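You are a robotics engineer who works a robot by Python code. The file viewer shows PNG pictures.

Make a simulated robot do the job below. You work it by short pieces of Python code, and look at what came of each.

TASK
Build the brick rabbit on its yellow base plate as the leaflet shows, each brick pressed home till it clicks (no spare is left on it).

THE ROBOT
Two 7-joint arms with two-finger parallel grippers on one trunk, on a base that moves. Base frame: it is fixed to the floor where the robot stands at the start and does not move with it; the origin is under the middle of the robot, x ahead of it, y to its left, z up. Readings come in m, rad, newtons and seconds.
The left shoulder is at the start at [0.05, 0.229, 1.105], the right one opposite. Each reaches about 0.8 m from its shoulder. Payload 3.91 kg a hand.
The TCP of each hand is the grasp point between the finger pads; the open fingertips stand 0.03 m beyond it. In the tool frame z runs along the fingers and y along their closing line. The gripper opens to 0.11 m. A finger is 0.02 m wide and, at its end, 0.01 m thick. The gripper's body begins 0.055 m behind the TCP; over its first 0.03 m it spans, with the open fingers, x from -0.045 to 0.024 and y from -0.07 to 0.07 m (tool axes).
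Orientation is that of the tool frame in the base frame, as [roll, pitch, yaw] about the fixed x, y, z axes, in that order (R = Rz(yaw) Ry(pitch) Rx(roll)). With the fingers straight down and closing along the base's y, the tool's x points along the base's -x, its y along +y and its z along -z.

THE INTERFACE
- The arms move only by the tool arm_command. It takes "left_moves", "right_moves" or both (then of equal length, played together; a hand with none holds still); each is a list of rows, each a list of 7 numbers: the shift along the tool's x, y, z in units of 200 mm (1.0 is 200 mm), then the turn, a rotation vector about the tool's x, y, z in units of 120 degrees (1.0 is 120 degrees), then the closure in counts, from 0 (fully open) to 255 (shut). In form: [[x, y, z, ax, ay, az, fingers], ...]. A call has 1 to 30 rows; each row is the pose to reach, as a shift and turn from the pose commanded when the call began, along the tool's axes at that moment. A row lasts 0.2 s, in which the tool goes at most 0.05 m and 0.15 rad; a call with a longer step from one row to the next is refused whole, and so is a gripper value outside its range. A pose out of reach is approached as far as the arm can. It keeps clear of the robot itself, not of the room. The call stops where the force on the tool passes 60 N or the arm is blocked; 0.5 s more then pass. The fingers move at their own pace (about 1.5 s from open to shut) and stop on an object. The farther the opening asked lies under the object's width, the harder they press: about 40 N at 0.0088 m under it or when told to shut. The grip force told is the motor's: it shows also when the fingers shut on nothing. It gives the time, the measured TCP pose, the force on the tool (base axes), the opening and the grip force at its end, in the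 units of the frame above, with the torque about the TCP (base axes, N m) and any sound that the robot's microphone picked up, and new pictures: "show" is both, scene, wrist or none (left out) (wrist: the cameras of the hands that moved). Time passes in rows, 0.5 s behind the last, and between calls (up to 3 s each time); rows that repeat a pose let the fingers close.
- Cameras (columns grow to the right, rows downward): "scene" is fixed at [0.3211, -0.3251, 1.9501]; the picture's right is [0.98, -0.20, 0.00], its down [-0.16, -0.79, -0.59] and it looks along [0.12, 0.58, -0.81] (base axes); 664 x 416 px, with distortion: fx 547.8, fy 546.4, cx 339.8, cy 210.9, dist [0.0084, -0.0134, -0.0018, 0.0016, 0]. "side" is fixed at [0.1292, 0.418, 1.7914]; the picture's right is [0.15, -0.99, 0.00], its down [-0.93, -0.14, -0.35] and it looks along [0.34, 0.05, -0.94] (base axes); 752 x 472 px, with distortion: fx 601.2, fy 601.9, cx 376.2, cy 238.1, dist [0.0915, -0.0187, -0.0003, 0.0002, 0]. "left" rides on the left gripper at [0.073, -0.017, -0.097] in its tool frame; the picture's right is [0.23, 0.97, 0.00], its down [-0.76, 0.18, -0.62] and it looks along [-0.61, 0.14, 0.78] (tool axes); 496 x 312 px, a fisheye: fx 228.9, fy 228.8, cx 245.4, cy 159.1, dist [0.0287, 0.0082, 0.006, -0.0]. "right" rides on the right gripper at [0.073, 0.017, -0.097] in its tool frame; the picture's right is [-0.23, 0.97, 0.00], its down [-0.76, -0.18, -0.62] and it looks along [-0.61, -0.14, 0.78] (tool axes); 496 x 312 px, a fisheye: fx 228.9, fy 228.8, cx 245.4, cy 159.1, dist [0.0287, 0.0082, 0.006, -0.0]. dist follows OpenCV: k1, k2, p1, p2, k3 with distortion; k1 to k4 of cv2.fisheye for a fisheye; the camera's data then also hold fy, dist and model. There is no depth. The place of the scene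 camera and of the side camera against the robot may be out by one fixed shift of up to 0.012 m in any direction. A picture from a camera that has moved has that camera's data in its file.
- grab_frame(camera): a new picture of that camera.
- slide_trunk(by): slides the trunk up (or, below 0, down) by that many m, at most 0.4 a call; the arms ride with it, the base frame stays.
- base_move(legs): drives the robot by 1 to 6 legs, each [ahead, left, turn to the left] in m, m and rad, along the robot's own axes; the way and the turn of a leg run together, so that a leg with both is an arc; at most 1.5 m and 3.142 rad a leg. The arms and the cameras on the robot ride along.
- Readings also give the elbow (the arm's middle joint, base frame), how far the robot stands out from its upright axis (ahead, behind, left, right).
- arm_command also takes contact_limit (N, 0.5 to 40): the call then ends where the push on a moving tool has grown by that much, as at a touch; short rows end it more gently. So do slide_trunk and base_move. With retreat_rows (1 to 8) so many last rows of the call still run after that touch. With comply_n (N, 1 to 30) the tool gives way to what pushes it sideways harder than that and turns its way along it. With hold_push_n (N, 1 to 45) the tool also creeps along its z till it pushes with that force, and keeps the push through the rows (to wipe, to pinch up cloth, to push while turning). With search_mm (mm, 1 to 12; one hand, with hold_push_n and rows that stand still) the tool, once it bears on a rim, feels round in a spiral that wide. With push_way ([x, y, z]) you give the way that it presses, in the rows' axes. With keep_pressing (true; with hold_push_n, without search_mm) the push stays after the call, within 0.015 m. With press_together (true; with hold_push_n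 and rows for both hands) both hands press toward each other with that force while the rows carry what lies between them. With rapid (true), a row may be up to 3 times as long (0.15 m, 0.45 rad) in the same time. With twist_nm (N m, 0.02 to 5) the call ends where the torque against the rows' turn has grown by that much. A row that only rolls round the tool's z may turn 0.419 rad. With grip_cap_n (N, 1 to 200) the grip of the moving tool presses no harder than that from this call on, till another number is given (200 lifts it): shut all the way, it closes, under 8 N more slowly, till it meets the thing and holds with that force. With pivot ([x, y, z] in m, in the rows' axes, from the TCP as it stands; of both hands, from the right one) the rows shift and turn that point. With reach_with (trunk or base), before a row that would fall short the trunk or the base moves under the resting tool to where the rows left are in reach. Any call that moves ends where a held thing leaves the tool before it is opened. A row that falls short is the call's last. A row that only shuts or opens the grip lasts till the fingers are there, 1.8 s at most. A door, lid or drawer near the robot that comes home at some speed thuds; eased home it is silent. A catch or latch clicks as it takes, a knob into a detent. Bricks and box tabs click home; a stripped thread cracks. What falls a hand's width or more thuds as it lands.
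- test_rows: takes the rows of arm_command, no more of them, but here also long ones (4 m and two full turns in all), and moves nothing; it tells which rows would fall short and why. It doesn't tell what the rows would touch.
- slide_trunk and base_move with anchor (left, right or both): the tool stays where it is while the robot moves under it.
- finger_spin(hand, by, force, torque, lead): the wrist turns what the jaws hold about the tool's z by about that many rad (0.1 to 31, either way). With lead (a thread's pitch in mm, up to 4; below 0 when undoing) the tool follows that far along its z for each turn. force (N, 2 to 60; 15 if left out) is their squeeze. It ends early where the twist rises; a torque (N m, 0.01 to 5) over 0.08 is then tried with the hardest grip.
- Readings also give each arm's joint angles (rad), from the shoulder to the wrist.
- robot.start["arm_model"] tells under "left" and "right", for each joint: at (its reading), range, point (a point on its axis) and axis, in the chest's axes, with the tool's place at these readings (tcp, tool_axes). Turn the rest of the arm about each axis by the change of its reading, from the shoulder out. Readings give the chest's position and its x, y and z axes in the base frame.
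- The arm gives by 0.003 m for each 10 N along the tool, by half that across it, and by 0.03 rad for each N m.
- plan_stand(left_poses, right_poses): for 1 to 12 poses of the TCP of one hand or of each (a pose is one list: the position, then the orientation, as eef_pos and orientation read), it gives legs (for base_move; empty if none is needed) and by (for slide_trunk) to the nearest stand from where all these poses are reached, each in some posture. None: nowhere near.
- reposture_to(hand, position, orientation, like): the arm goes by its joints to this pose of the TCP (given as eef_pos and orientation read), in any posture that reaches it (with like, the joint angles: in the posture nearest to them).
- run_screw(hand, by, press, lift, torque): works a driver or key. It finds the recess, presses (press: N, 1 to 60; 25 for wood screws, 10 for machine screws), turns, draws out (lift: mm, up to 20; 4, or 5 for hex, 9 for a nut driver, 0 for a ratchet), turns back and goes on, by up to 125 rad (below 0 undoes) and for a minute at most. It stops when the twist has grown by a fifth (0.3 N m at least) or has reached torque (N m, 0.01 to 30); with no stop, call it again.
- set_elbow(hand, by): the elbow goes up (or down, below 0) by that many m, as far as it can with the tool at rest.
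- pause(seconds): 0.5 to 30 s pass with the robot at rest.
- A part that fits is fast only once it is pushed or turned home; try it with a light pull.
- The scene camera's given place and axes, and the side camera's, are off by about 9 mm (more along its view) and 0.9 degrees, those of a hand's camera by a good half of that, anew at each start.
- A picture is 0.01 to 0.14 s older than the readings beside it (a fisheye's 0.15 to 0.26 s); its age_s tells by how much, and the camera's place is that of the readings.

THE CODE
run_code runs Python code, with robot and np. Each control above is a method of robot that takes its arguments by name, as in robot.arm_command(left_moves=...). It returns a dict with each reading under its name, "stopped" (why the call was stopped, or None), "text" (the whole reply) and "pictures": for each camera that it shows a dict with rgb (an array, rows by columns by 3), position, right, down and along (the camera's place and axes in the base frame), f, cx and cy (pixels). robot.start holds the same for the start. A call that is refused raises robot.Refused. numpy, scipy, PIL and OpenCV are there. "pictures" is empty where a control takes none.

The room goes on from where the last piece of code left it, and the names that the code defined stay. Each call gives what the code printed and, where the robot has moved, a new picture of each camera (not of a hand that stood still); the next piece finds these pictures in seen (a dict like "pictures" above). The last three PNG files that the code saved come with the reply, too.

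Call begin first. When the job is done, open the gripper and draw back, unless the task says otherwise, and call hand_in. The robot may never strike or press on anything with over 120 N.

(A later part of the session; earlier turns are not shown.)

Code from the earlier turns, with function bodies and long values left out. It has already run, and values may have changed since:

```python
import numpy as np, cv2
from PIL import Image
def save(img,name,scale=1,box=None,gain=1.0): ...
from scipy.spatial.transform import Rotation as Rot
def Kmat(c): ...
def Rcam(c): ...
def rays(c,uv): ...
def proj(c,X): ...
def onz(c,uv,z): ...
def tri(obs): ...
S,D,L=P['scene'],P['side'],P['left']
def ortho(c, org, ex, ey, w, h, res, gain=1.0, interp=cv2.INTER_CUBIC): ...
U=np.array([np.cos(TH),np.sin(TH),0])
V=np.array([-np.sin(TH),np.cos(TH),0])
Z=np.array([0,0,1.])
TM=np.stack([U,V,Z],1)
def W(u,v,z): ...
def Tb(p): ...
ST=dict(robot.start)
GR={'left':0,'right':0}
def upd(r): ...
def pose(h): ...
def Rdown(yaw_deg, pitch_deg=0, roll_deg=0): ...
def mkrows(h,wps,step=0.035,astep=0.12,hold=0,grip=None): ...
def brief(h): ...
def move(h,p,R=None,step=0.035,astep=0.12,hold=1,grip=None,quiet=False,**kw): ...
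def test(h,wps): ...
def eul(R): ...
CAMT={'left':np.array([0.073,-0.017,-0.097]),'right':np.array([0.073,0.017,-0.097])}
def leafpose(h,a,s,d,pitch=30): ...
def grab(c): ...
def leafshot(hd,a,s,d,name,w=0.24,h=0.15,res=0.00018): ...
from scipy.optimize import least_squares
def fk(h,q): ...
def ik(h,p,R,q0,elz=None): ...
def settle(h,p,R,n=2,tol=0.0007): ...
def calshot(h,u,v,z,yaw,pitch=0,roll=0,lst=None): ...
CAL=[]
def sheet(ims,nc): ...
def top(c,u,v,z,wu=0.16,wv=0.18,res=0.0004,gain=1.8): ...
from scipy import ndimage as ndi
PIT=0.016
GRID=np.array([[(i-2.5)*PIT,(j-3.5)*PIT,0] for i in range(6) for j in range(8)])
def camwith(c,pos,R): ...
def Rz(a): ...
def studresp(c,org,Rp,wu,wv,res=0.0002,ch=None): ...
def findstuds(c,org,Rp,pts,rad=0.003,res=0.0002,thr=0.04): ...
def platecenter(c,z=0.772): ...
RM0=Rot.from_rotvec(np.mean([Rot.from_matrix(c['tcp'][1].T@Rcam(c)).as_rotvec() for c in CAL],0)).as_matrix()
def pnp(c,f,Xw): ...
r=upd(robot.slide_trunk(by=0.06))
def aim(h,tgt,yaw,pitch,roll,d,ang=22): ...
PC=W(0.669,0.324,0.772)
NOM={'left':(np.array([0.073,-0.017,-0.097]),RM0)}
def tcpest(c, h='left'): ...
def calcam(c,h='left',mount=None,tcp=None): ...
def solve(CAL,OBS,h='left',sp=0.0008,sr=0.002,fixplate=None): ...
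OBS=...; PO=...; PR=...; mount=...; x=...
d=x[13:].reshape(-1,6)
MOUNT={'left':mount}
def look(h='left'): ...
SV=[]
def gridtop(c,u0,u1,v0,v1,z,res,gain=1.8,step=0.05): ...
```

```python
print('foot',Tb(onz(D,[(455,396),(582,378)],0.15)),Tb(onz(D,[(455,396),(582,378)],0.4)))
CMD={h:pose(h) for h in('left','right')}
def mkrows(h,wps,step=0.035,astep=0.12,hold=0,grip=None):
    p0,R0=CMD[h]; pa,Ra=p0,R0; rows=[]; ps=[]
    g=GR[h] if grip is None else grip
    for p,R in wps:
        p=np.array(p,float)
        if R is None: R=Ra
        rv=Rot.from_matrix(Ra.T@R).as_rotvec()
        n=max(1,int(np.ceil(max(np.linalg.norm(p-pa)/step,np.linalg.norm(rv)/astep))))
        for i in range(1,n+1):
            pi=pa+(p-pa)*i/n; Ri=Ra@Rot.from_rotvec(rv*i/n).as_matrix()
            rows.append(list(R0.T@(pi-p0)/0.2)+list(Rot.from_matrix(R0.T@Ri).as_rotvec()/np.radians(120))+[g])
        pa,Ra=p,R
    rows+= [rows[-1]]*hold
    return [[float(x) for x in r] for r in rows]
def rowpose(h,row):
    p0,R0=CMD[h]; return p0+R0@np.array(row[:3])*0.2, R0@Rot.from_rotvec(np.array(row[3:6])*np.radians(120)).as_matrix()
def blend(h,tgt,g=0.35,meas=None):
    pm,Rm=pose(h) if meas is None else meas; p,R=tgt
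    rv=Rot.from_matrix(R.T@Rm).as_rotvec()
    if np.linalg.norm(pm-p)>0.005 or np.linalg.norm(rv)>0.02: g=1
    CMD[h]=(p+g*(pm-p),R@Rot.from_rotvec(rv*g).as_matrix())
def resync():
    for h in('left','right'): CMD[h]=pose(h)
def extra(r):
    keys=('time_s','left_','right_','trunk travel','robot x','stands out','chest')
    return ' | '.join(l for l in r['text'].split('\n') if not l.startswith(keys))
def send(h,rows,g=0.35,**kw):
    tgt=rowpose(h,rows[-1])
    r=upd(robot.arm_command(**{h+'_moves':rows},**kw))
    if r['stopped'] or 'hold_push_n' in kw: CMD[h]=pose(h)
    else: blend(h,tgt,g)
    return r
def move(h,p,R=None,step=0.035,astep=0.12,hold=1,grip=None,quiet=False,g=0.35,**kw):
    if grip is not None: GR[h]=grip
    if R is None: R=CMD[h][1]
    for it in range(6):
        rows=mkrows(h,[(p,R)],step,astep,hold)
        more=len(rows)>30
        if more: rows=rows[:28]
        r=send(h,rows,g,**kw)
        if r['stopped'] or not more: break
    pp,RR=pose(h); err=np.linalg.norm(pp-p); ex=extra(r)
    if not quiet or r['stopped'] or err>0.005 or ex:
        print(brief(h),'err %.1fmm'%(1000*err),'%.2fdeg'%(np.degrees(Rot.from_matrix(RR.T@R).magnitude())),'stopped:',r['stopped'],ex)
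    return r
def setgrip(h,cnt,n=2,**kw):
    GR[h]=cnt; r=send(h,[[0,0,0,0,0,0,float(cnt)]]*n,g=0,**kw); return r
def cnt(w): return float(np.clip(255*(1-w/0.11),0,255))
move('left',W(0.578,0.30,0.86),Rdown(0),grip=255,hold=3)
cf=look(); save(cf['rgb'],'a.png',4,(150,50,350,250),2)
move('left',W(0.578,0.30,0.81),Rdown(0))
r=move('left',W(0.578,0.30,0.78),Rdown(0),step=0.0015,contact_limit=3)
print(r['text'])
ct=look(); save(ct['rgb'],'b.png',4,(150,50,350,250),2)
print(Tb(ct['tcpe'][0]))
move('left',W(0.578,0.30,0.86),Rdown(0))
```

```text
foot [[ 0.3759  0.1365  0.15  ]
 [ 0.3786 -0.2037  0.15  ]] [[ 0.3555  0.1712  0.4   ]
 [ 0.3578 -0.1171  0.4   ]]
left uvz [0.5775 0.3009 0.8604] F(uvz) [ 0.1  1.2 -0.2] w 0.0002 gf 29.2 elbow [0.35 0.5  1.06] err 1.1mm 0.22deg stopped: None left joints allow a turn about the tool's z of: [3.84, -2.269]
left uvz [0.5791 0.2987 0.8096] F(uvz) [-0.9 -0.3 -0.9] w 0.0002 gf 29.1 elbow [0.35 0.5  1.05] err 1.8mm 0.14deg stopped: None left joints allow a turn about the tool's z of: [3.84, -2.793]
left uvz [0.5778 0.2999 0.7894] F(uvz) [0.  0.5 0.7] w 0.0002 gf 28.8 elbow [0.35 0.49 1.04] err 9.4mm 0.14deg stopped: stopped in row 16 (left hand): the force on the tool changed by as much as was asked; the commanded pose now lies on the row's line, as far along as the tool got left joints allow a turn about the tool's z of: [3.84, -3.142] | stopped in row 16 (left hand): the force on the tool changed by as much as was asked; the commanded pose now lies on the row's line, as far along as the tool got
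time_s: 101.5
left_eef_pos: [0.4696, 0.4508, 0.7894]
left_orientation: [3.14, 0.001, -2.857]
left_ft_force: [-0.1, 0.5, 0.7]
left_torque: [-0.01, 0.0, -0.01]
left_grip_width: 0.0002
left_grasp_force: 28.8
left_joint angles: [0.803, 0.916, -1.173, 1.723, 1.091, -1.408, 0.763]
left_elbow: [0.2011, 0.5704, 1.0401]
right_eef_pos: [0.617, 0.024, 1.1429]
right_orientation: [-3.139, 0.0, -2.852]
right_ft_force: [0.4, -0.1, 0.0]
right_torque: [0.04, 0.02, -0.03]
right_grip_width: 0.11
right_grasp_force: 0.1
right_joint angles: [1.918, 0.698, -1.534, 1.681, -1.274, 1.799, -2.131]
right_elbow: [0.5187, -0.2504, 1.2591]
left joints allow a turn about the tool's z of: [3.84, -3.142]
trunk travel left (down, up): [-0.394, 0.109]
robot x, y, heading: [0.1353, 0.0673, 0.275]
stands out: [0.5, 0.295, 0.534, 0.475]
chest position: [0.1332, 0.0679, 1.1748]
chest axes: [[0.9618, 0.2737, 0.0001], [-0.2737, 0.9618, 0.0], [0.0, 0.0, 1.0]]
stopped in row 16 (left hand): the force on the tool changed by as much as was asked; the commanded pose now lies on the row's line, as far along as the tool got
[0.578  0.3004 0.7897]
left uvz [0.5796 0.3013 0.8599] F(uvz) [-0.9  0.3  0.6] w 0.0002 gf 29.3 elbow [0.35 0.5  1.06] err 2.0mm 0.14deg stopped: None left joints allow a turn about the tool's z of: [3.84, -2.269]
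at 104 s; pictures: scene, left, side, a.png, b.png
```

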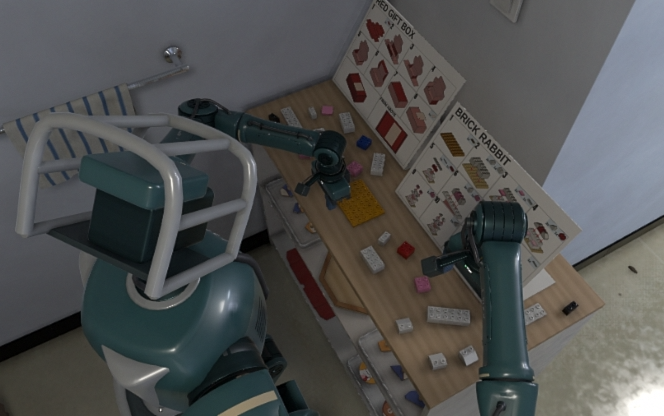

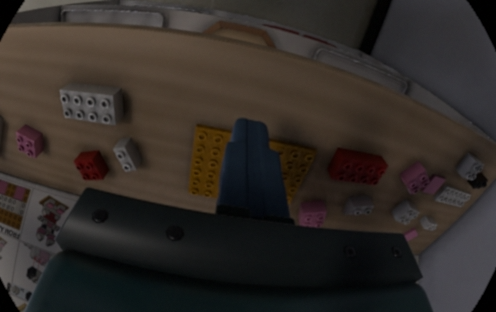

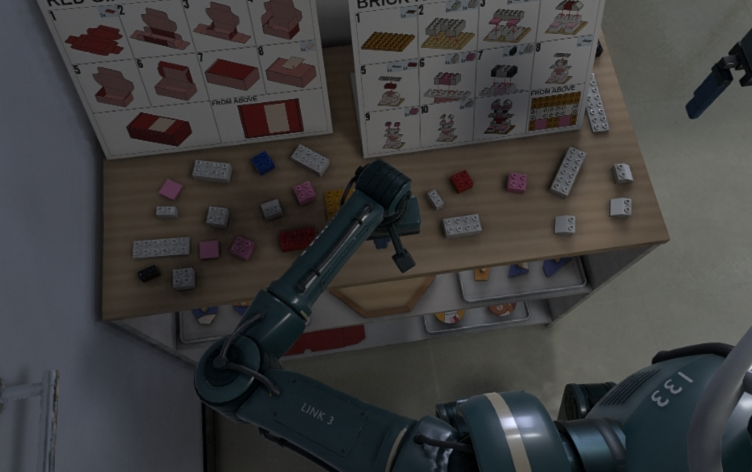

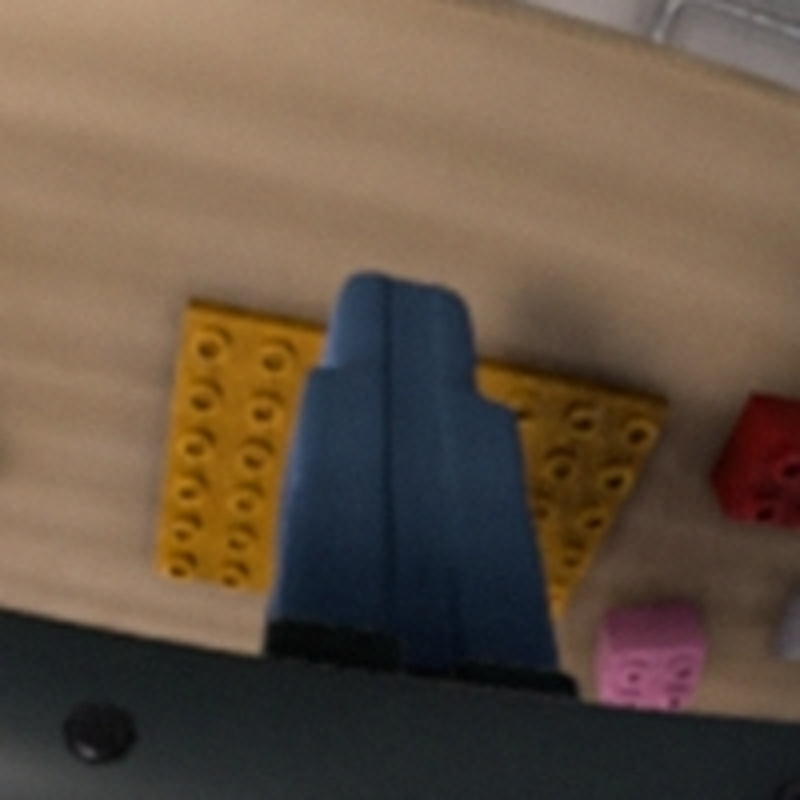

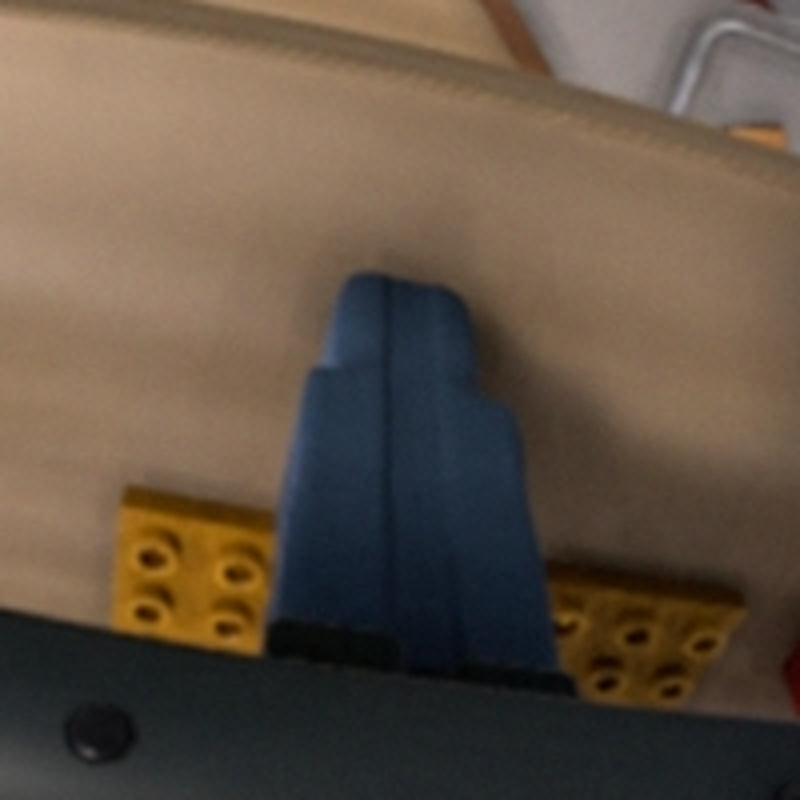

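```python
ZT=0.7597
def extra(r):
    keys=('time_s','left_','right_','trunk travel','robot x','stands out','chest','left joints allow','right joints allow','stopped in row')
    return ' | '.join(l for l in r['text'].split('\n') if l and not l.startswith(keys))
def toolcam(c,h='left'):
    t,M=MOUNT[h]; return camwith(c,t,M)
def withgrid(im,x0,y0,res,step=0.005,sx=1,sy=1):
    im=im.copy();H,Wd=im.shape[:2]
    for k in range(-100,100):
        j=int(round((k*step-x0)/res*sx)); i=int(round((k*step-y0)/res*sy))
        if 0<=j<Wd: 
            cv2.line(im,(j,0),(j,H),(0,255,0) if k==0 else (0,110,0),1); cv2.putText(im,'%d'%round(k*step*1000),(j+1,10),0,0.35,(255,255,0),1)
        if 0<=i<H: 
            cv2.line(im,(0,i),(Wd,i),(0,255,0) if k==0 else (0,110,0),1); cv2.putText(im,'%d'%round(k*step*1000),(0,i-1),0,0.35,(255,255,0),1)
    return im
tc=toolcam(CAL[0])
a=withgrid(ortho(tc,[-0.025,0.055,-0.03],[1,0,0],[0,0,1],0.05,0.07,0.0001,2.5),-0.025,-0.03,0.0001)
b=withgrid(ortho(tc,[-0.025,-0.055,-0.03],[1,0,0],[0,0,1],0.05,0.07,0.0001,2.5),-0.025,-0.03,0.0001)
tc2=toolcam(cf)
d=withgrid(ortho(tc2,[0.009,-0.025,-0.03],[0,1,0],[0,0,1],0.05,0.07,0.0001,2.5),-0.025,-0.03,0.0001)
Image.fromarray(np.hstack([a,b,d])).save('a.png')
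# front face of plate
o=PO+PR@np.array([-0.0479,0.07,0.01])
im=ortho(ct,o,-PR[:,1],-Z,0.14,0.03,0.0001,2.5)
Image.fromarray(withgrid(im,-0.07,-0.01,0.0001)).save('b.png')
```

```text
at 104 s; pictures: a.png, b.png
```

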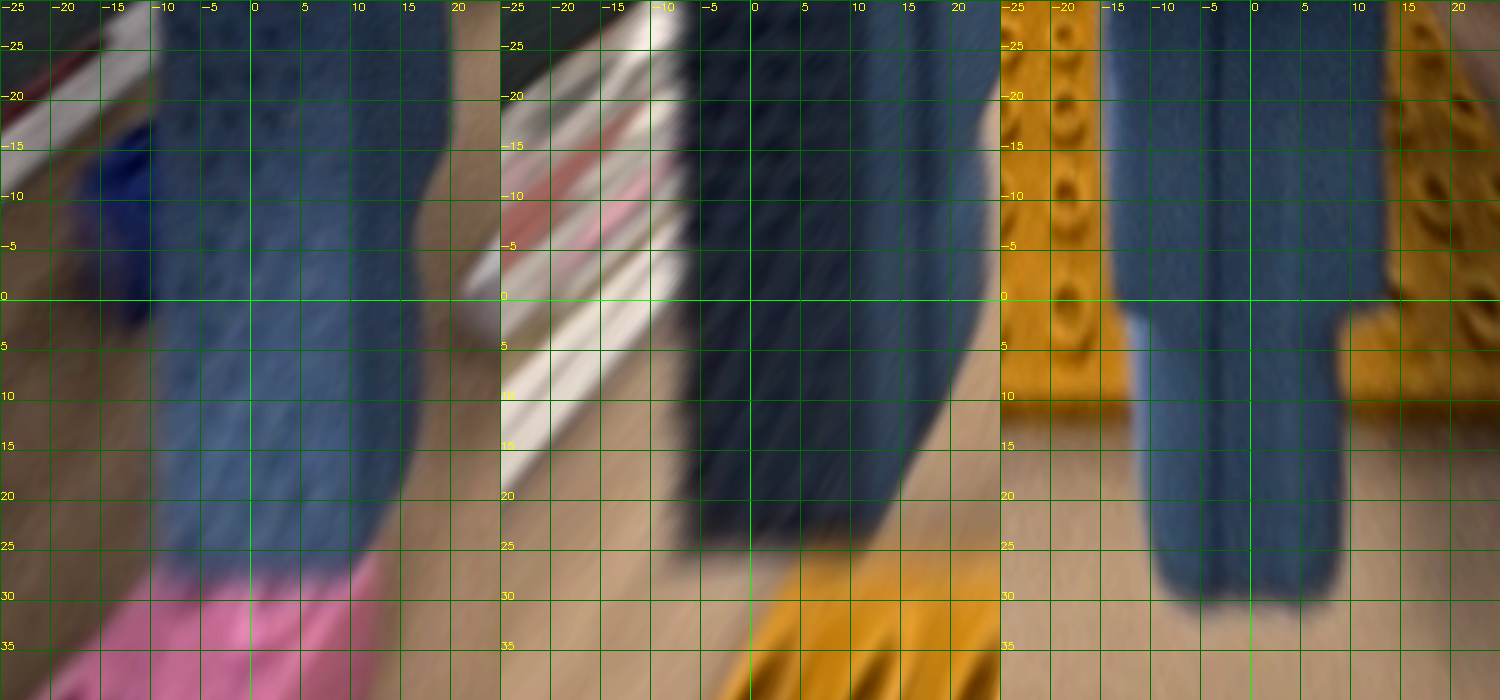

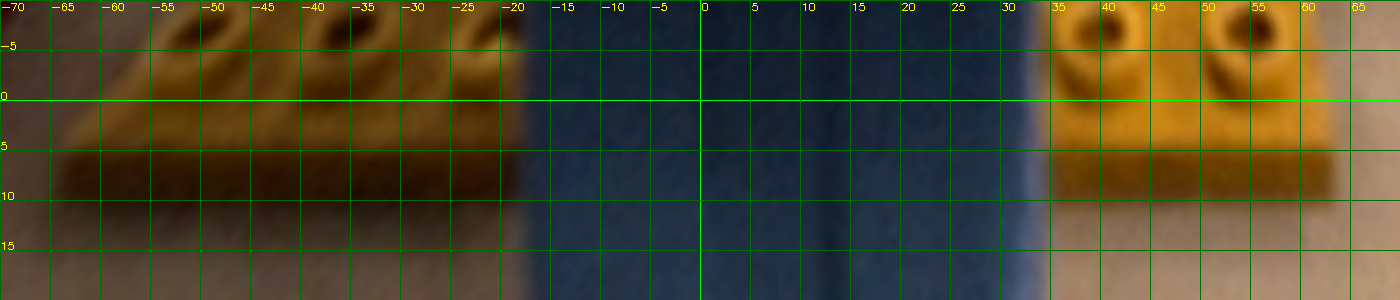

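```python
SH=0.0045; HB=0.0192; HP=0.0064
class Model:
    # local frame: origin bottom centre, z up, nx studs along x. slope: falls toward +x
    def __init__(s,nx,ny,h=HB,kind='brick'):
        s.nx,s.ny,s.h,s.kind=nx,ny,h,kind
        a=nx*PIT/2-0.0001;b=ny*PIT/2-0.0001; s.a,s.b=a,b
        prof=[(-a,0),(a,0),(a,h),(-a,h)] if kind!='slope' else [(-a,0),(a,0),(a,SLIP),(0,h),(-a,h)]
        n=len(prof); s.v=np.array([[x,y,z] for y in(-b,b) for x,z in prof])
        s.faces=[list(range(n)),list(range(n,2*n))]+[[i,(i+1)%n,n+(i+1)%n,n+i] for i in range(n)]
        ctr=s.v.mean(0); s.n=[];s.d=[]
        for f in s.faces:
            nn=np.cross(s.v[f[1]]-s.v[f[0]],s.v[f[2]]-s.v[f[1]]);nn/=np.linalg.norm(nn)
            if nn@(s.v[f[0]]-ctr)<0: nn=-nn
            s.n.append(nn);s.d.append(nn@s.v[f[0]])
        s.n=np.array(s.n);s.d=np.array(s.d); s.edges={}
        for k,f in enumerate(s.faces):
            for i in range(len(f)): s.edges.setdefault(tuple(sorted((f[i],f[(i+1)%len(f)]))),[]).append(k)
        st=[[(i-(nx-1)/2)*PIT,(j-(ny-1)/2)*PIT,h+SH] for i in range(nx) for j in range(ny)]
        if kind=='slope': st=[p for p in st if p[0]<0]
        if kind=='tile': st=[]
        s.studs=np.array(st).reshape(-1,3)
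    def blocked(s,P,C,eps=0.0002,studs=True):
        # is the segment P->C (local frame) blocked by the body or its studs
        Dv=C-P; num=(s.d-eps)[None]-P@s.n.T; den=Dv@s.n.T
        with np.errstate(divide='ignore',invalid='ignore'): t=num/den
        t0=np.where(den<0,t,-np.inf).max(1); t1=np.where(den>0,t,np.inf).min(1)
        out=(np.maximum(t0,0)<np.minimum(t1,1))
        if studs and len(s.studs):
            for z in (s.h+0.001,s.h+SH*0.6,s.h+SH-0.0001):
                tt=(z-P[:,2])/Dv[:,2]; Q=P+Dv*tt[:,None]
                out|=(tt>0)&(np.linalg.norm(Q[:,None,:2]-s.studs[None,:,:2],axis=2).min(1)<0.0054)
        return out
    def samples(s,C,ds=0.0012,margin=0.0015,studocc=True):
        vis=(s.n@C-s.d)>0; Ps=[];Ts=[];Sil=[]
        for (i,j),fs in s.edges.items():
            if not vis[fs].any(): continue
            A,B=s.v[i],s.v[j];Ln=np.linalg.norm(B-A);T=(B-A)/Ln
            for t in np.arange(margin,Ln-margin+1e-9,ds): Ps.append(A+T*t);Ts.append(T);Sil.append(not vis[fs].all())
        Ps,Ts,Sil=np.array(Ps),np.array(Ts),np.array(Sil)
        ok=~s.blocked(Ps,C,studs=studocc)
        return Ps[ok],Ts[ok],Sil[ok]
SLIP=0.0034
def loc(pose_,X): return (X-pose_[0])@pose_[1]
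def wor(pose_,X): return X@pose_[1].T+pose_[0]
def gradimg(c,sig=0.7):
    if 'G' not in c:
        im=np.sqrt(c['rgb'].astype(float)+8)
        c['G']=np.stack([np.stack([ndi.gaussian_filter(im[...,k],sig,order=o) for k in range(3)],-1) for o in((0,1),(1,0))],-1).astype(np.float32)
    return c['G']
def gsample(c,uv,nrm):
    G=gradimg(c); sh=uv.shape[:-1]; x=uv[...,0].ravel();y=uv[...,1].ravel()
    g=np.stack([ndi.map_coordinates(G[...,k,d],[y,x],order=1,mode='constant') for k in range(3) for d in range(2)],-1).reshape(*sh,3,2)
    return np.linalg.norm((g*nrm[...,None,:]).sum(-1),axis=-1)
def edgepts(c,m,ps,occ=(),mask=None):
    P,T,Sil=m.samples(loc(ps,c['position'])); X=wor(ps,P); ok=np.ones(len(P),bool)
    for mo,po in occ: ok&=~mo.blocked(loc(po,X),loc(po,c['position']),eps=-0.0006)
    uv=proj(c,X); ok&=(uv[:,0]>3)&(uv[:,0]<c['rgb'].shape[1]-4)&(uv[:,1]>3)&(uv[:,1]<c['rgb'].shape[0]-4)
    if mask is not None: ok&=~mask[np.clip(uv[:,1].round().astype(int),0,mask.shape[0]-1),np.clip(uv[:,0].round().astype(int),0,mask.shape[1]-1)]
    P,T,Sil,uv=P[ok],T[ok],Sil[ok],uv[ok]
    t=proj(c,wor(ps,P+T*0.0005))-uv; t/=np.linalg.norm(t,axis=1)[:,None]
    return P,uv,np.stack([-t[:,1],t[:,0]],1),Sil
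def overlay(c,items,box=None,scale=6,gain=None,pts=None,pad=22):
    allp=np.vstack([proj(c,wor(ps,m.v)) for m,ps in items])
    if box is None:
        x0,y0=np.maximum(allp.min(0)-pad,0).astype(int); x1,y1=(allp.max(0)+pad).astype(int)
    else: x0,y0,x1,y1=box
    im=c['rgb'][y0:y1,x0:x1].astype(float)
    if gain is None: gain=min(3.5,235/np.percentile(im,99.5))
    im=cv2.resize(np.clip(im*gain,0,255).astype(np.uint8),None,fx=scale,fy=scale,interpolation=cv2.INTER_CUBIC)
    def dot(uv,col,r=1):
        for x,y in (np.array(uv).reshape(-1,2)-[x0,y0]+0.5)*scale-0.5: cv2.circle(im,(int(round(x)),int(round(y))),r,col,-1)
    for m,ps in items:
        P,T,Sil=m.samples(loc(ps,c['position']),ds=0.002,margin=0); dot(proj(c,wor(ps,P)),(0,255,0))
        if len(m.studs): dot(proj(c,wor(ps,m.studs)),(0,255,255),2)
    if pts is not None and len(pts): dot(pts,(255,0,0),1)
    return im
def hcat(ims):
    H=max(i.shape[0] for i in ims); return np.hstack([np.pad(i,((0,H-i.shape[0]),(0,6),(0,0))) for i in ims])
def show(im,name): Image.fromarray(im).save(name)
def tpose(u,v,yaw,z=None): return (W(u,v,ZT if z is None else z),TM@Rz(np.radians(yaw)))
def yawof(R): 
    x=Tb(R[:,0]); return np.degrees(np.arctan2(x[1],x[0]))
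def perturb(ps,x): return (ps[0]+ps[1]@x[:3],ps[1]@Rot.from_rotvec(x[3:]).as_matrix())
def coarse(c,m,ps,rt=0.006,ra=12,occ=(),mask=None,st=0.001,sa=2):
    P,uv,nr,Sil=edgepts(c,m,ps,occ,mask); best=(-1,None)
    g=np.arange(-rt,rt+1e-9,st); sh=np.array([[a,b,0] for a in g for b in g])
    for a in np.arange(-ra,ra+1e-9,sa):
        Ra=Rz(np.radians(a)); X=wor(ps,(P@Ra.T)[None]+sh[:,None])
        s=np.sqrt(gsample(c,proj(c,X),np.broadcast_to(nr,X.shape[:-1]+(2,)))).mean(1)
        k=s.argmax()
        if s[k]>best[0]: best=(s[k],np.r_[sh[k],0,0,np.radians(a)])
    return perturb(ps,best[1])
def measure(c,m,ps,occ=(),mask=None,rng_=2.0,usestuds=True,srad=0.002):
    P,uv,nr,Sil=edgepts(c,m,ps,occ,mask)
    ts=np.arange(-rng_,rng_+1e-9,0.1)
    s=gsample(c,uv[:,None]+ts[None,:,None]*nr[:,None],np.broadcast_to(nr[:,None],(len(P),len(ts),2)))
    s=ndi.gaussian_filter1d(s,2.5,axis=1,mode='nearest')
    k=s.argmax(1); pk=s.max(1); ok=(k>1)&(k<len(ts)-2)&(pk>0.08)
    E=(P[ok],uv[ok]+ts[k[ok],None]*nr[ok],nr[ok],np.minimum(pk[ok]/0.35,1))
    Sx=[];Su=[]
    if usestuds and len(m.studs):
        Xs=wor(ps,m.studs); okk=np.ones(len(Xs),bool)
        for dx,dy in((0,0),(.005,0),(-.005,0),(0,.005),(0,-.005)):
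            Xq=wor(ps,m.studs+[dx,dy,0])
            for mo,po in occ: okk&=~mo.blocked(loc(po,Xq),loc(po,c['position']),eps=-0.0003)
            if mask is not None:
                q=proj(c,Xq).round().astype(int); okk&=~mask[np.clip(q[:,1],0,mask.shape[0]-1),np.clip(q[:,0],0,mask.shape[1]-1)]
        for k_,u_,w_ in findstuds(c,wor(ps,np.array([0,0,m.h+SH])),ps[1],m.studs*[1,1,0],srad,thr=0.07):
            if okk[k_]: Sx.append(m.studs[k_]);Su.append(u_)
    return E,(np.array(Sx).reshape(-1,3),np.array(Su).reshape(-1,2))
def resid(c,ps,E,Sd,ws=2.0):
    e=((proj(c,wor(ps,E[0]))-E[1])*E[2]).sum(1) if len(E[0]) else np.zeros(0)
    rob=lambda e: np.sign(e)*np.sqrt(2*np.log1p((e/0.35)**2/2))
    s=(proj(c,wor(ps,Sd[0]))-Sd[1]).ravel() if len(Sd[0]) else np.zeros(0)
    return np.r_[rob(e)*E[3]*0.5,rob(s)*ws*0.5],e,s
def fit(cs,m,ps,free=(0,1,5),occ=(),masks=None,usestuds=True,prior=None,its=3,verbose=True):
    if isinstance(cs,dict): cs=[cs]
    masks=masks or [None]*len(cs); free=list(free); x=np.zeros(6); ps0=ps
    for it in range(its):
        Ms=[measure(c,m,ps,occ,mk,rng_=2.5 if it==0 else 1.5,usestuds=usestuds) for c,mk in zip(cs,masks)]
        def f(y):
            xx=np.zeros(6);xx[free]=y; pp=perturb(ps0,xx)
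            out=[resid(c,pp,*M)[0] for c,M in zip(cs,Ms)]
            if prior is not None: out.append(y/np.array(prior)[free])
            return np.concatenate(out)
        s=least_squares(f,x[free],x_scale=np.array([.001]*3+[.03]*3)[free]); x[free]=s.x; ps=perturb(ps0,x)
    sd=np.sqrt(np.diag(np.linalg.pinv(s.jac.T@s.jac)))
    if verbose:
        for c,M in zip(cs,Ms):
            _,e,st_=resid(c,ps,*M); print('  fit: edges %d med %.2fpx, studs %d med %.2fpx'%(len(e),np.median(np.abs(e)) if len(e) else 0,len(st_)//2,np.median(np.abs(st_)) if len(st_) else 0),'sd',(sd*1000).round(2))
    return ps,Ms
def pstr(ps): return 'uvz %s yaw %.2f'%(Tb(ps[0]),yawof(ps[1]))
M24=Model(4,2)
B={'w24c':(M24,tpose(0.612,0.149,90)),'w24b':(M24,tpose(0.779,0.405,52)),'w24a':(M24,tpose(0.781,0.585,75))}
ims=[];VW={}
move('left',W(0.60,0.30,0.88),Rdown(0),grip=0)
for k,(u,v,z,yaw) in {'w24c':(0.64,0.16,0.86,0),'w24b':(0.76,0.42,0.88,20),'w24a':(0.70,0.54,0.88,45)}.items():
    move('left',W(u,v,z),Rdown(yaw),hold=2); c=look(); VW[k]=c
    m,ps=B[k]; ps=coarse(c,m,ps); ps,Ms=fit(c,m,ps); B[k]=(m,ps); print(k,pstr(ps))
    ims.append(overlay(c,[(m,ps)],pts=Ms[0][1][1],scale=4,gain=1.8))
show(hcat(ims),'a.png')
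```

```text
left uvz [0.6008 0.3006 0.8787] F(uvz) [-0.6 -0.7  0.1] w 0.0601 gf 1.2 elbow [0.37 0.5  1.06] err 1.6mm 0.31deg stopped: None 
left uvz [0.6412 0.162  0.8599] F(uvz) [-0.2  0.3  0.2] w 0.1101 gf 0.2 elbow [0.44 0.39 1.03] err 2.4mm 0.31deg stopped: None 
  fit: edges 216 med 0.20px, studs 8 med 0.13px sd [0.07 0.05 2.59]
w24c uvz [0.6117 0.1485 0.7597] yaw 90.92
left uvz [0.7599 0.4191 0.8813] F(uvz) [ 0.9 -0.1 -0.3] w 0.1101 gf 0.0 elbow [0.46 0.41 1.09] err 1.6mm 0.07deg stopped: None 
  fit: edges 203 med 0.20px, studs 8 med 0.21px sd [0.08 0.07 3.09]
w24b uvz [0.7822 0.4059 0.7597] yaw 51.07
left uvz [0.6983 0.5394 0.8809] F(uvz) [-1.2 -0.5 -0.5] w 0.1101 gf 0.0 elbow [0.4  0.47 1.09] err 2.0mm 0.13deg stopped: None 
  fit: edges 245 med 0.20px, studs 8 med 0.18px sd [0.12 0.07 3.48]
w24a uvz [0.7843 0.5877 0.7597] yaw 75.14
at 112 s; pictures: scene, left, side, a.png
```

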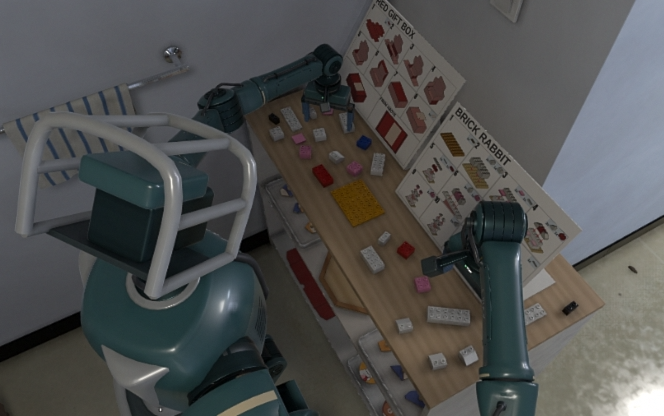

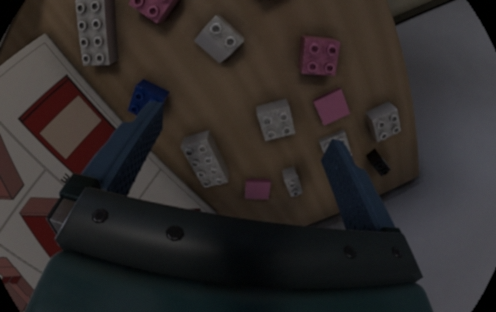

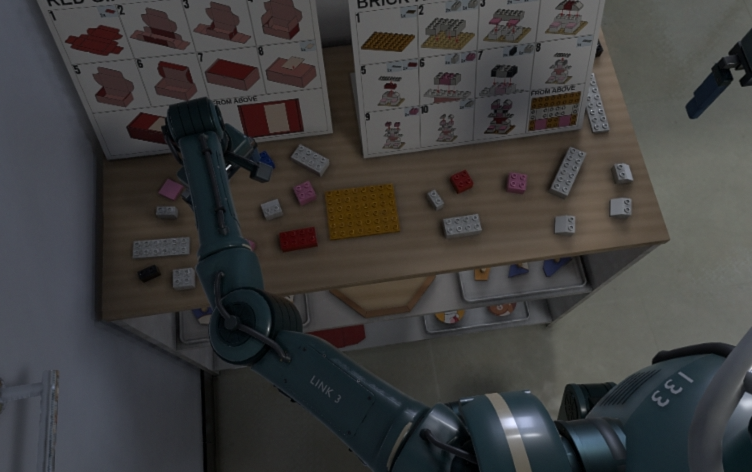

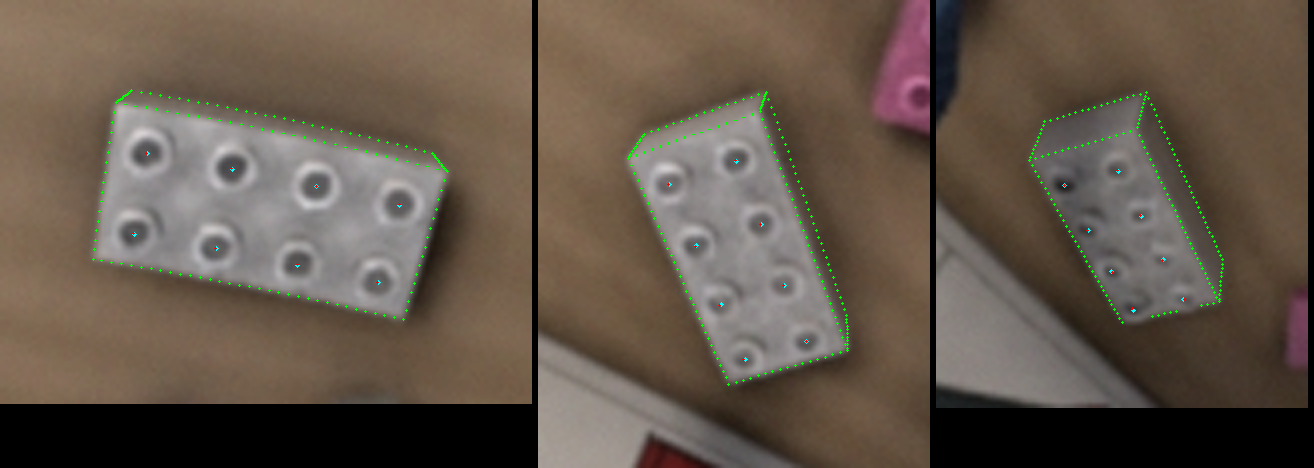

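```python
def Box(lx,ly,lz):
    m=Model(1,1,lz,'tile'); m.v[:,0]*=lx/2/m.a; m.v[:,1]*=ly/2/m.b; m.a,m.b=lx/2,ly/2
    m.d=np.array([m.n[k]@m.v[f[0]] for k,f in enumerate(m.faces)]); return m
FB1=Box(0.0215,0.0125,0.032); FB2=Box(0.022,0.017,0.06)
def compose(a,b): return (a[0]+a[1]@b[0],a[1]@b[1])
def inv(a): return (-a[1].T@a[0],a[1].T)
I3=np.eye(3)
def fingers(w,T=(np.zeros(3),I3)):
    out=[]
    for s in(-1,1):
        out.append((FB1,compose(T,(np.array([0,s*(w/2+0.0055),-0.001]),I3))))
        out.append((FB2,compose(T,(np.array([0,s*(w/2+0.008),-0.058]),I3))))
    return out
BMASK={}
mk=np.zeros((312,496),np.uint8); cv2.fillPoly(mk,[np.array([[0,312],[45,225],[60,185],[85,178],[175,201],[250,215],[330,224],[403,227],[430,280],[496,312]])],1); BMASK['left']=mk>0
FLIP=np.diag([1.,-1,-1])
def graspR(ps,axis,yawhint,pitch=0):
    # axis: brick-local axis ('x'/'y') along which the fingers close
    y0=yawof(ps[1])+(90 if axis=='x' else 0)
    y=y0+180*np.round((yawhint-y0)/180); return y
def locate(key,h='left',n=1,rt=0.006,ra=10,name=None,**kw):
    m,ps=B[key]; c=look(h); occ=fingers(ST[h+'_grip_width'],c['tcpe'])
    if rt: ps=coarse(c,m,ps,rt,ra,occ,BMASK[h])
    ps,Ms=fit(c,m,ps,occ=occ,masks=[BMASK[h]],**kw); B[key]=(m,ps); print(key,pstr(ps))
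    blend(h,CMD[h],0.5,c['tcpe'])
    return c,overlay(c,[(m,ps)],pts=Ms[0][1][1],scale=5)
def inhand(m,guess,h='left',free=(0,1,2,3,4,5),prior=(.003,.003,.0015,.02,.02,.03),**kw):
    c=look(h); tc=toolcam(c['raw'],h); w=ST[h+'_grip_width']; occ=fingers(w+0.001)
    ps,Ms=fit(tc,m,guess,free=free,occ=occ,masks=[BMASK[h]],prior=prior,**kw)
    print('in hand: pos mm',(ps[0]*1000).round(2),'rot vs guess (tool, deg)',np.degrees(Rot.from_matrix(ps[1]@guess[1].T).as_rotvec()).round(2),'w %.4f'%w)
    return ps,c,overlay(tc,[(m,ps)],pts=Ms[0][1][1],scale=5)
key='w24c'; m,ps=B[key]; yaw=graspR(ps,'x',0); R=Rdown(yaw); print(yaw)
move('left',W(0.66,0.40,0.90),Rdown(10))
TIP=0.0065
pg=ps[0]+Z*(0.03+TIP)
move('left',pg+Z*0.045,R,grip=cnt(0.084),hold=3)
c,im1=locate(key,rt=0); m,ps=B[key]; R=Rdown(graspR(ps,'x',0)); pg=ps[0]+Z*(0.03+TIP)
move('left',pg+Z*0.02,R)
move('left',pg,R,step=0.005,contact_limit=5)
c,im2=locate(key,rt=0)
print('brick in tool',compose(inv(c['tcpe']),B[key][1]))
show(hcat([im1,im2]),'a.png')
```

```text
0.9183762154262922
left uvz [0.6598 0.4019 0.9008] F(uvz) [ 0.  -0.2 -0.4] w 0.1101 gf 0.0 elbow [0.37 0.5  1.08] err 2.0mm 0.25deg stopped: None 
left uvz [0.6151 0.1494 0.8431] F(uvz) [-0.9  0.5 -0.4] w 0.0841 gf 0.0 elbow [0.43 0.39 1.02] err 4.0mm 0.30deg stopped: None 
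  fit: edges 228 med 0.20px, studs 8 med 0.14px sd [0.07 0.05 2.69]
w24c uvz [0.6131 0.1493 0.7597] yaw 90.98
left uvz [0.6131 0.1464 0.8163] F(uvz) [-0.2  0.2 -0.6] w 0.0841 gf 0.0 elbow [0.43 0.39 1.01] err 2.9mm 0.37deg stopped: None 
left uvz [0.6139 0.1492 0.7963] F(uvz) [ 0.4 -0.2 -0.4] w 0.0841 gf 0.1 elbow [0.43 0.39 1.01] err 0.8mm 0.28deg stopped: None 
  fit: edges 205 med 0.21px, studs 8 med 0.09px sd [0.05 0.05 2.54]
w24c uvz [0.6136 0.1489 0.7597] yaw 90.95
brick in tool (array([-0.    , -0.0007,  0.0371]), array([[-0.0017,  1.    , -0.0026],
       [ 1.    ,  0.0017,  0.0037],
       [ 0.0037, -0.0026, -1.    ]]))
at 119 s; pictures: scene, left, side, a.png
```

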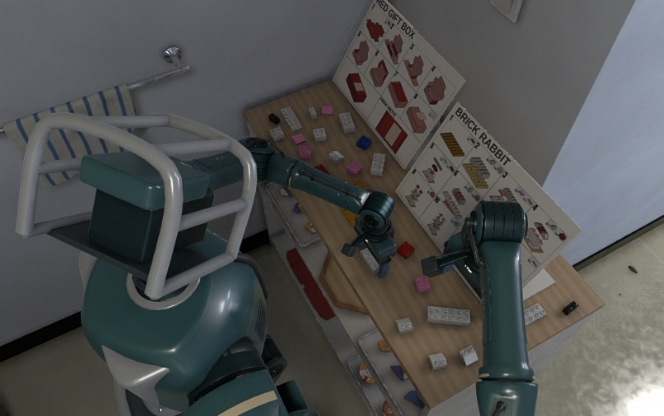

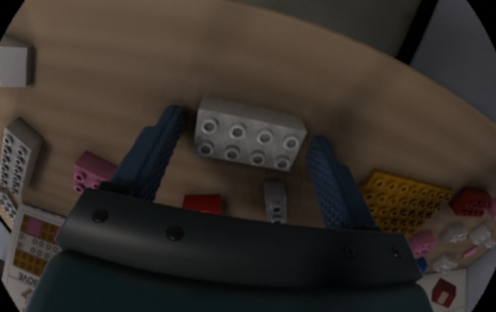

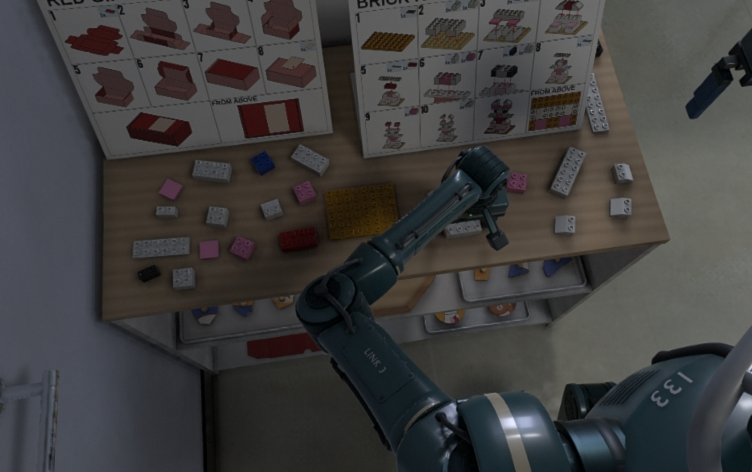

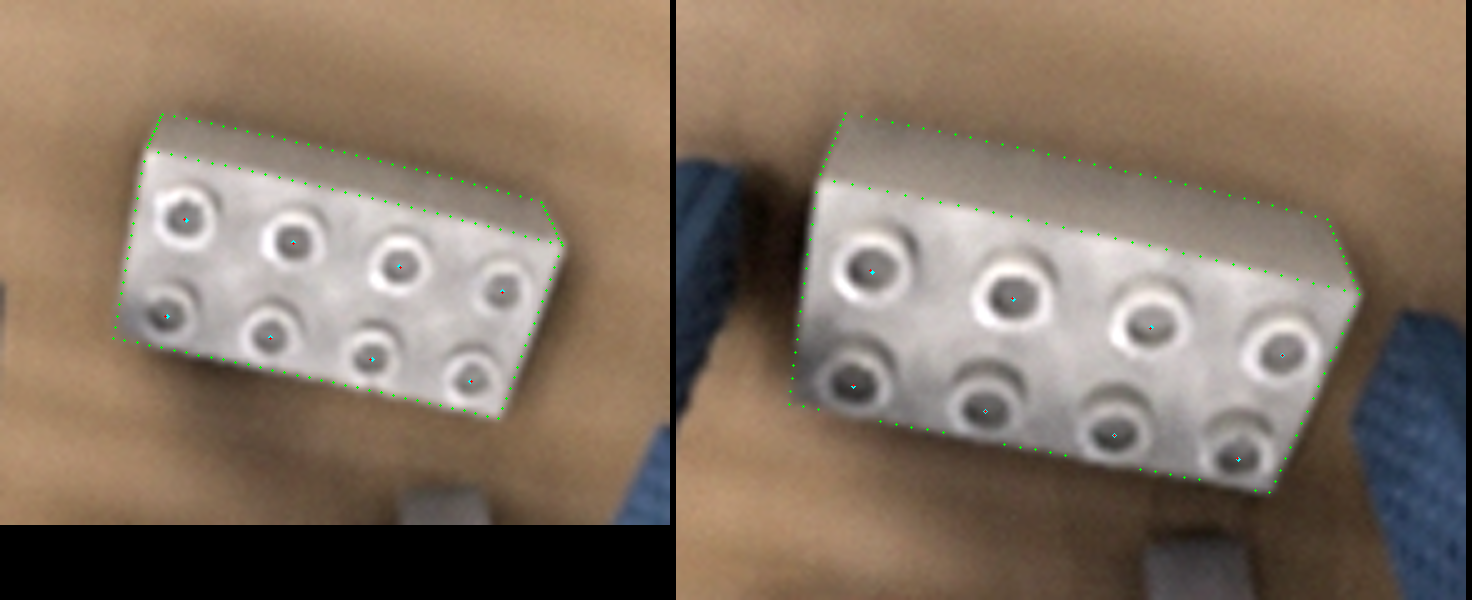

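```python
guess=compose(inv(c['tcpe']),B[key][1]); guess[0][1]=0
r=setgrip('left',255,3); print(brief('left'),extra(r))
move('left',CMD['left'][0]+Z*0.05,step=0.015)
IH,c,im1=inhand(m,guess)
MP=Model(6,8,HP)
PLATE=(PO-Z*(HP+SH),TM@Rz(np.radians(-0.39)))
BUILT=[(MP,(np.zeros(3),I3))]   # in plate frame
def structfit(c,h='left',held=None,parts=None,prior=(.003,.003,.003,.0015,.0015,.01),edges=True,verbose=True,its=3):
    # returns the plate pose in the frame in which c is placed
    T=c['tcpe']; occ0=fingers(ST[h+'_grip_width']+0.001,T)+([(held[0],compose(T,held[1]))] if held else [])
    parts=range(len(BUILT)) if parts is None else parts
    def P_of(x):
        Rx=Rot.from_rotvec(x[3:]).as_matrix(); return (T[0]+Rx@(PLATE[0]-T[0])+x[:3],Rx@PLATE[1])
    x=np.zeros(6)
    for it in range(its):
        Pl=P_of(x); allp=[(m,compose(Pl,p)) for m,p in BUILT]; Ms=[]
        for k in parts:
            m,p=allp[k]; M=measure(c,m,p,occ0+[a for i,a in enumerate(allp) if i!=k],BMASK[h],rng_=2.5 if it==0 else 1.3,srad=0.003 if it==0 else 0.0016)
            if not edges: M=(tuple(a[:0] for a in M[0]),M[1])
            Ms.append((k,M))
        def f(x):
            Pl=P_of(x); return np.concatenate([resid(c,compose(Pl,BUILT[k][1]),*M)[0] for k,M in Ms]+[x/np.array(prior)])
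        s=least_squares(f,x,x_scale=[.001]*3+[.005]*3); x=s.x
    Pl=P_of(x); sd=np.sqrt(np.diag(np.linalg.inv(s.jac.T@s.jac)))
    rr=[resid(c,compose(Pl,BUILT[k][1]),*M) for k,M in Ms]; e=np.concatenate([a[1] for a in rr]); st_=np.concatenate([a[2] for a in rr])
    if verbose: print('  struct: d(uvz mm)',(Tb(Pl[0]-PLATE[0])*1000).round(2),'rot',np.degrees(Tb(x[3:])).round(2),'edges %d %.2f studs %d %.2f'%(len(e),np.median(np.abs(e)) if len(e) else 0,len(st_)//2,np.median(np.abs(st_)) if len(st_) else 0),'sd',(sd*1000).round(2))
    return Pl,np.vstack([M[1][1] for k,M in Ms])
def slot(i,j,z,yaw=0): return (np.array([i*PIT,j*PIT,z]),Rz(np.radians(yaw)))
def tcpfor(Pl,sl,IH,off=(0,0,0)):
    tgt=compose(Pl,(sl[0]+np.array(off),sl[1])); return compose(tgt,inv(IH))
SL=slot(-1,2,HP,180)
p,R=tcpfor(PLATE,SL,IH,(0,0,0.03)); print(Tb(p),yawof(R)+180)
move('left',W(0.63,0.25,0.87),Rdown(45))
move('left',p,R,hold=2)
c=look(); Pl,pts=structfit(c,held=(m,IH))
print('brick in plate frame',compose(inv(Pl),compose(c['tcpe'],IH))[0]-SL[0])
im2=overlay(c,[(MP,Pl),(m,compose(c['tcpe'],IH))],pts=pts,scale=4)
show(hcat([im1,im2]),'a.png')
```

```text
left uvz [0.6138 0.1492 0.7963] F(uvz) [ 0.6 -0.7 -0.1] w 0.0623 gf 39.8 elbow [0.43 0.39 1.01] 
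left uvz [0.6115 0.1499 0.8464] F(uvz) [-0.6  0.5  0.9] w 0.0623 gf 40.2 elbow [0.44 0.39 1.02] err 2.0mm 0.10deg stopped: None 
  fit: edges 159 med 0.10px, studs 8 med 0.10px sd [0.14 0.13 0.22 4.37 6.52 4.07]
in hand: pos mm [ 0.11 -0.2  36.95] rot vs guess (tool, deg) [-0.55  0.03 -0.25] w 0.0623
[0.6531 0.3547 0.833 ] 89.45075589912048
left uvz [0.6286 0.2496 0.8671] F(uvz) [ 0.2  0.2 -0.5] w 0.0623 gf 39.5 elbow [0.4  0.44 1.04] err 3.2mm 0.47deg stopped: None 
left uvz [0.6516 0.3545 0.8324] F(uvz) [ 0.6 -0.5 -0.3] w 0.0623 gf 39.8 elbow [0.37 0.47 1.03] err 1.6mm 0.38deg stopped: None 
  struct: d(uvz mm) [-0.13  0.44  0.35] rot [-0.01 -0.01  0.11] edges 148 0.30 studs 24 0.21 sd [0.12 0.12 0.18 1.44 1.44 1.28]
brick in plate frame [-0.0016  0.0001  0.0292]
at 127 s; pictures: scene, left, side, a.png
```

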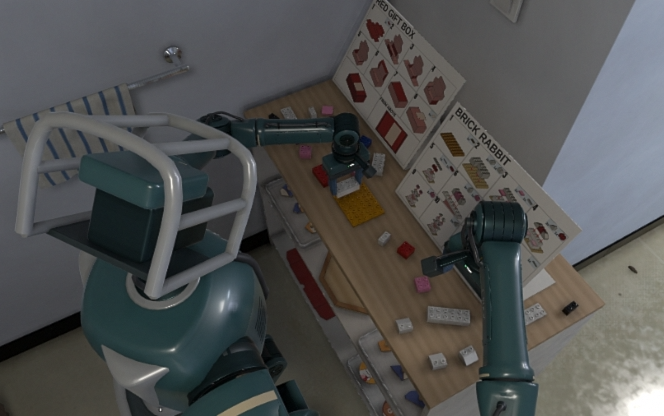

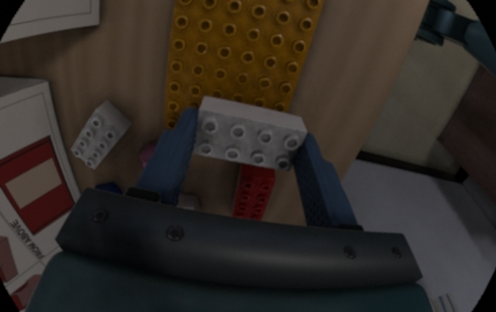

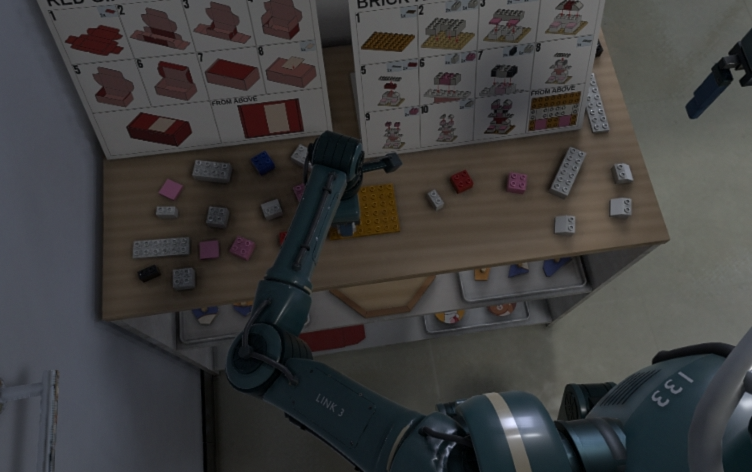

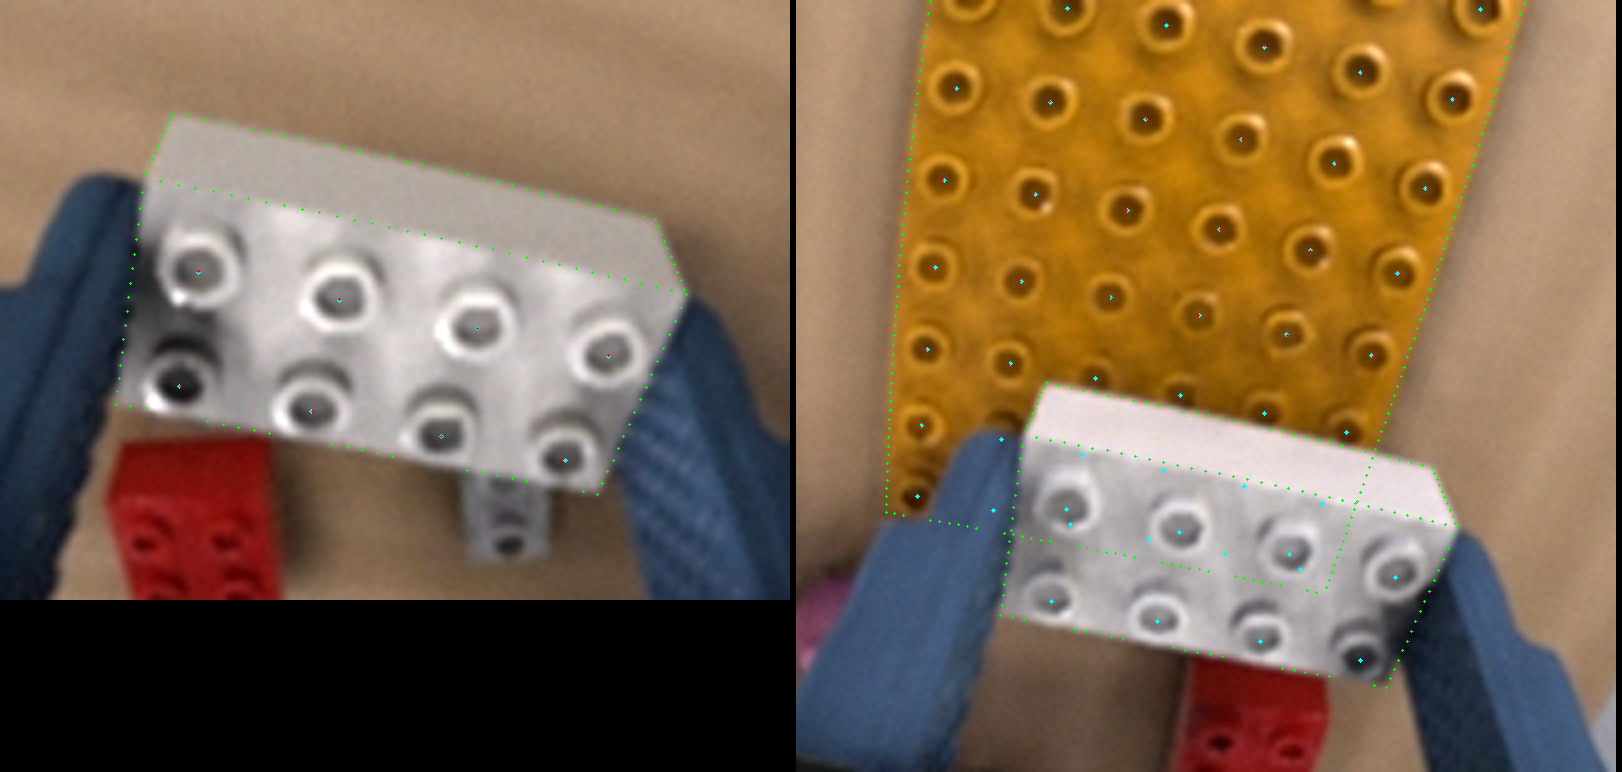

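```python
def level(IH):
    # drop small tilt of the in-hand estimate, keeping the brick's top centre fixed
    R=IH[1]; a=np.arctan2(R[1,0],R[0,0]); Rl=Rz(a)@FLIP
    mid=np.array([0,0,0.015]); return (IH[0]+R@mid-Rl@mid,Rl)
def relmove(h,Test,Ttgt,step=0.01,hold=2,**kw):
    d=compose(inv(Test),Ttgt); p,R=compose(CMD[h],d)
    return move(h,p,R,step=step,hold=hold,quiet=True,g=0,**kw)
def relerr(c,Pl,SL,IH):
    b=compose(inv(Pl),compose(c['tcpe'],IH)); return (b[0]-SL[0])*1000,np.degrees(Rot.from_matrix(b[1]@SL[1].T).as_rotvec())
IH=level(IH)
for hgt in (0.015,0.0065,0.0065,0.0065):
    relmove('left',c['tcpe'],tcpfor(Pl,SL,IH,(0,0,hgt)))
    c=look(); Pl,pts=structfit(c,held=(m,IH))
    print(hgt,'err',*[a.round(2) for a in relerr(c,Pl,SL,IH)])
show(overlay(c,[(MP,Pl),(m,compose(c['tcpe'],IH))],pts=pts,scale=4),'a.png')
```

```text
struct: d(uvz mm) [0.45 0.23 0.42] rot [-0.01 -0.04  0.02] edges 136 0.20 studs 23 0.15 sd [0.1  0.1  0.16 1.43 1.42 1.24]
0.015 err [ 0.32  0.11 15.16] [0.22 0.03 0.09]
  struct: d(uvz mm) [ 0.61  0.94 -0.  ] rot [ 0.01 -0.04  0.02] edges 135 0.20 studs 22 0.17 sd [0.09 0.09 0.15 1.42 1.41 1.24]
0.0065 err [ 0.97 -1.17  6.75] [0.18 0.   0.11]
  struct: d(uvz mm) [ 0.27  0.14 -0.04] rot [-0.01 -0.03  0.02] edges 136 0.20 studs 21 0.13 sd [0.09 0.09 0.15 1.42 1.41 1.2 ]
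0.0065 err [-0.44  0.86  5.8 ] [-0.24  0.26  0.12]
  struct: d(uvz mm) [ 0.25  1.23 -0.18] rot [-0.02 -0.02  0.07] edges 137 0.29 studs 22 0.20 sd [0.09 0.09 0.15 1.42 1.42 1.23]
0.0065 err [ 0.13 -0.56  6.72] [-0.06 -0.38  0.05]
at 132 s; pictures: scene, left, side, a.png
```

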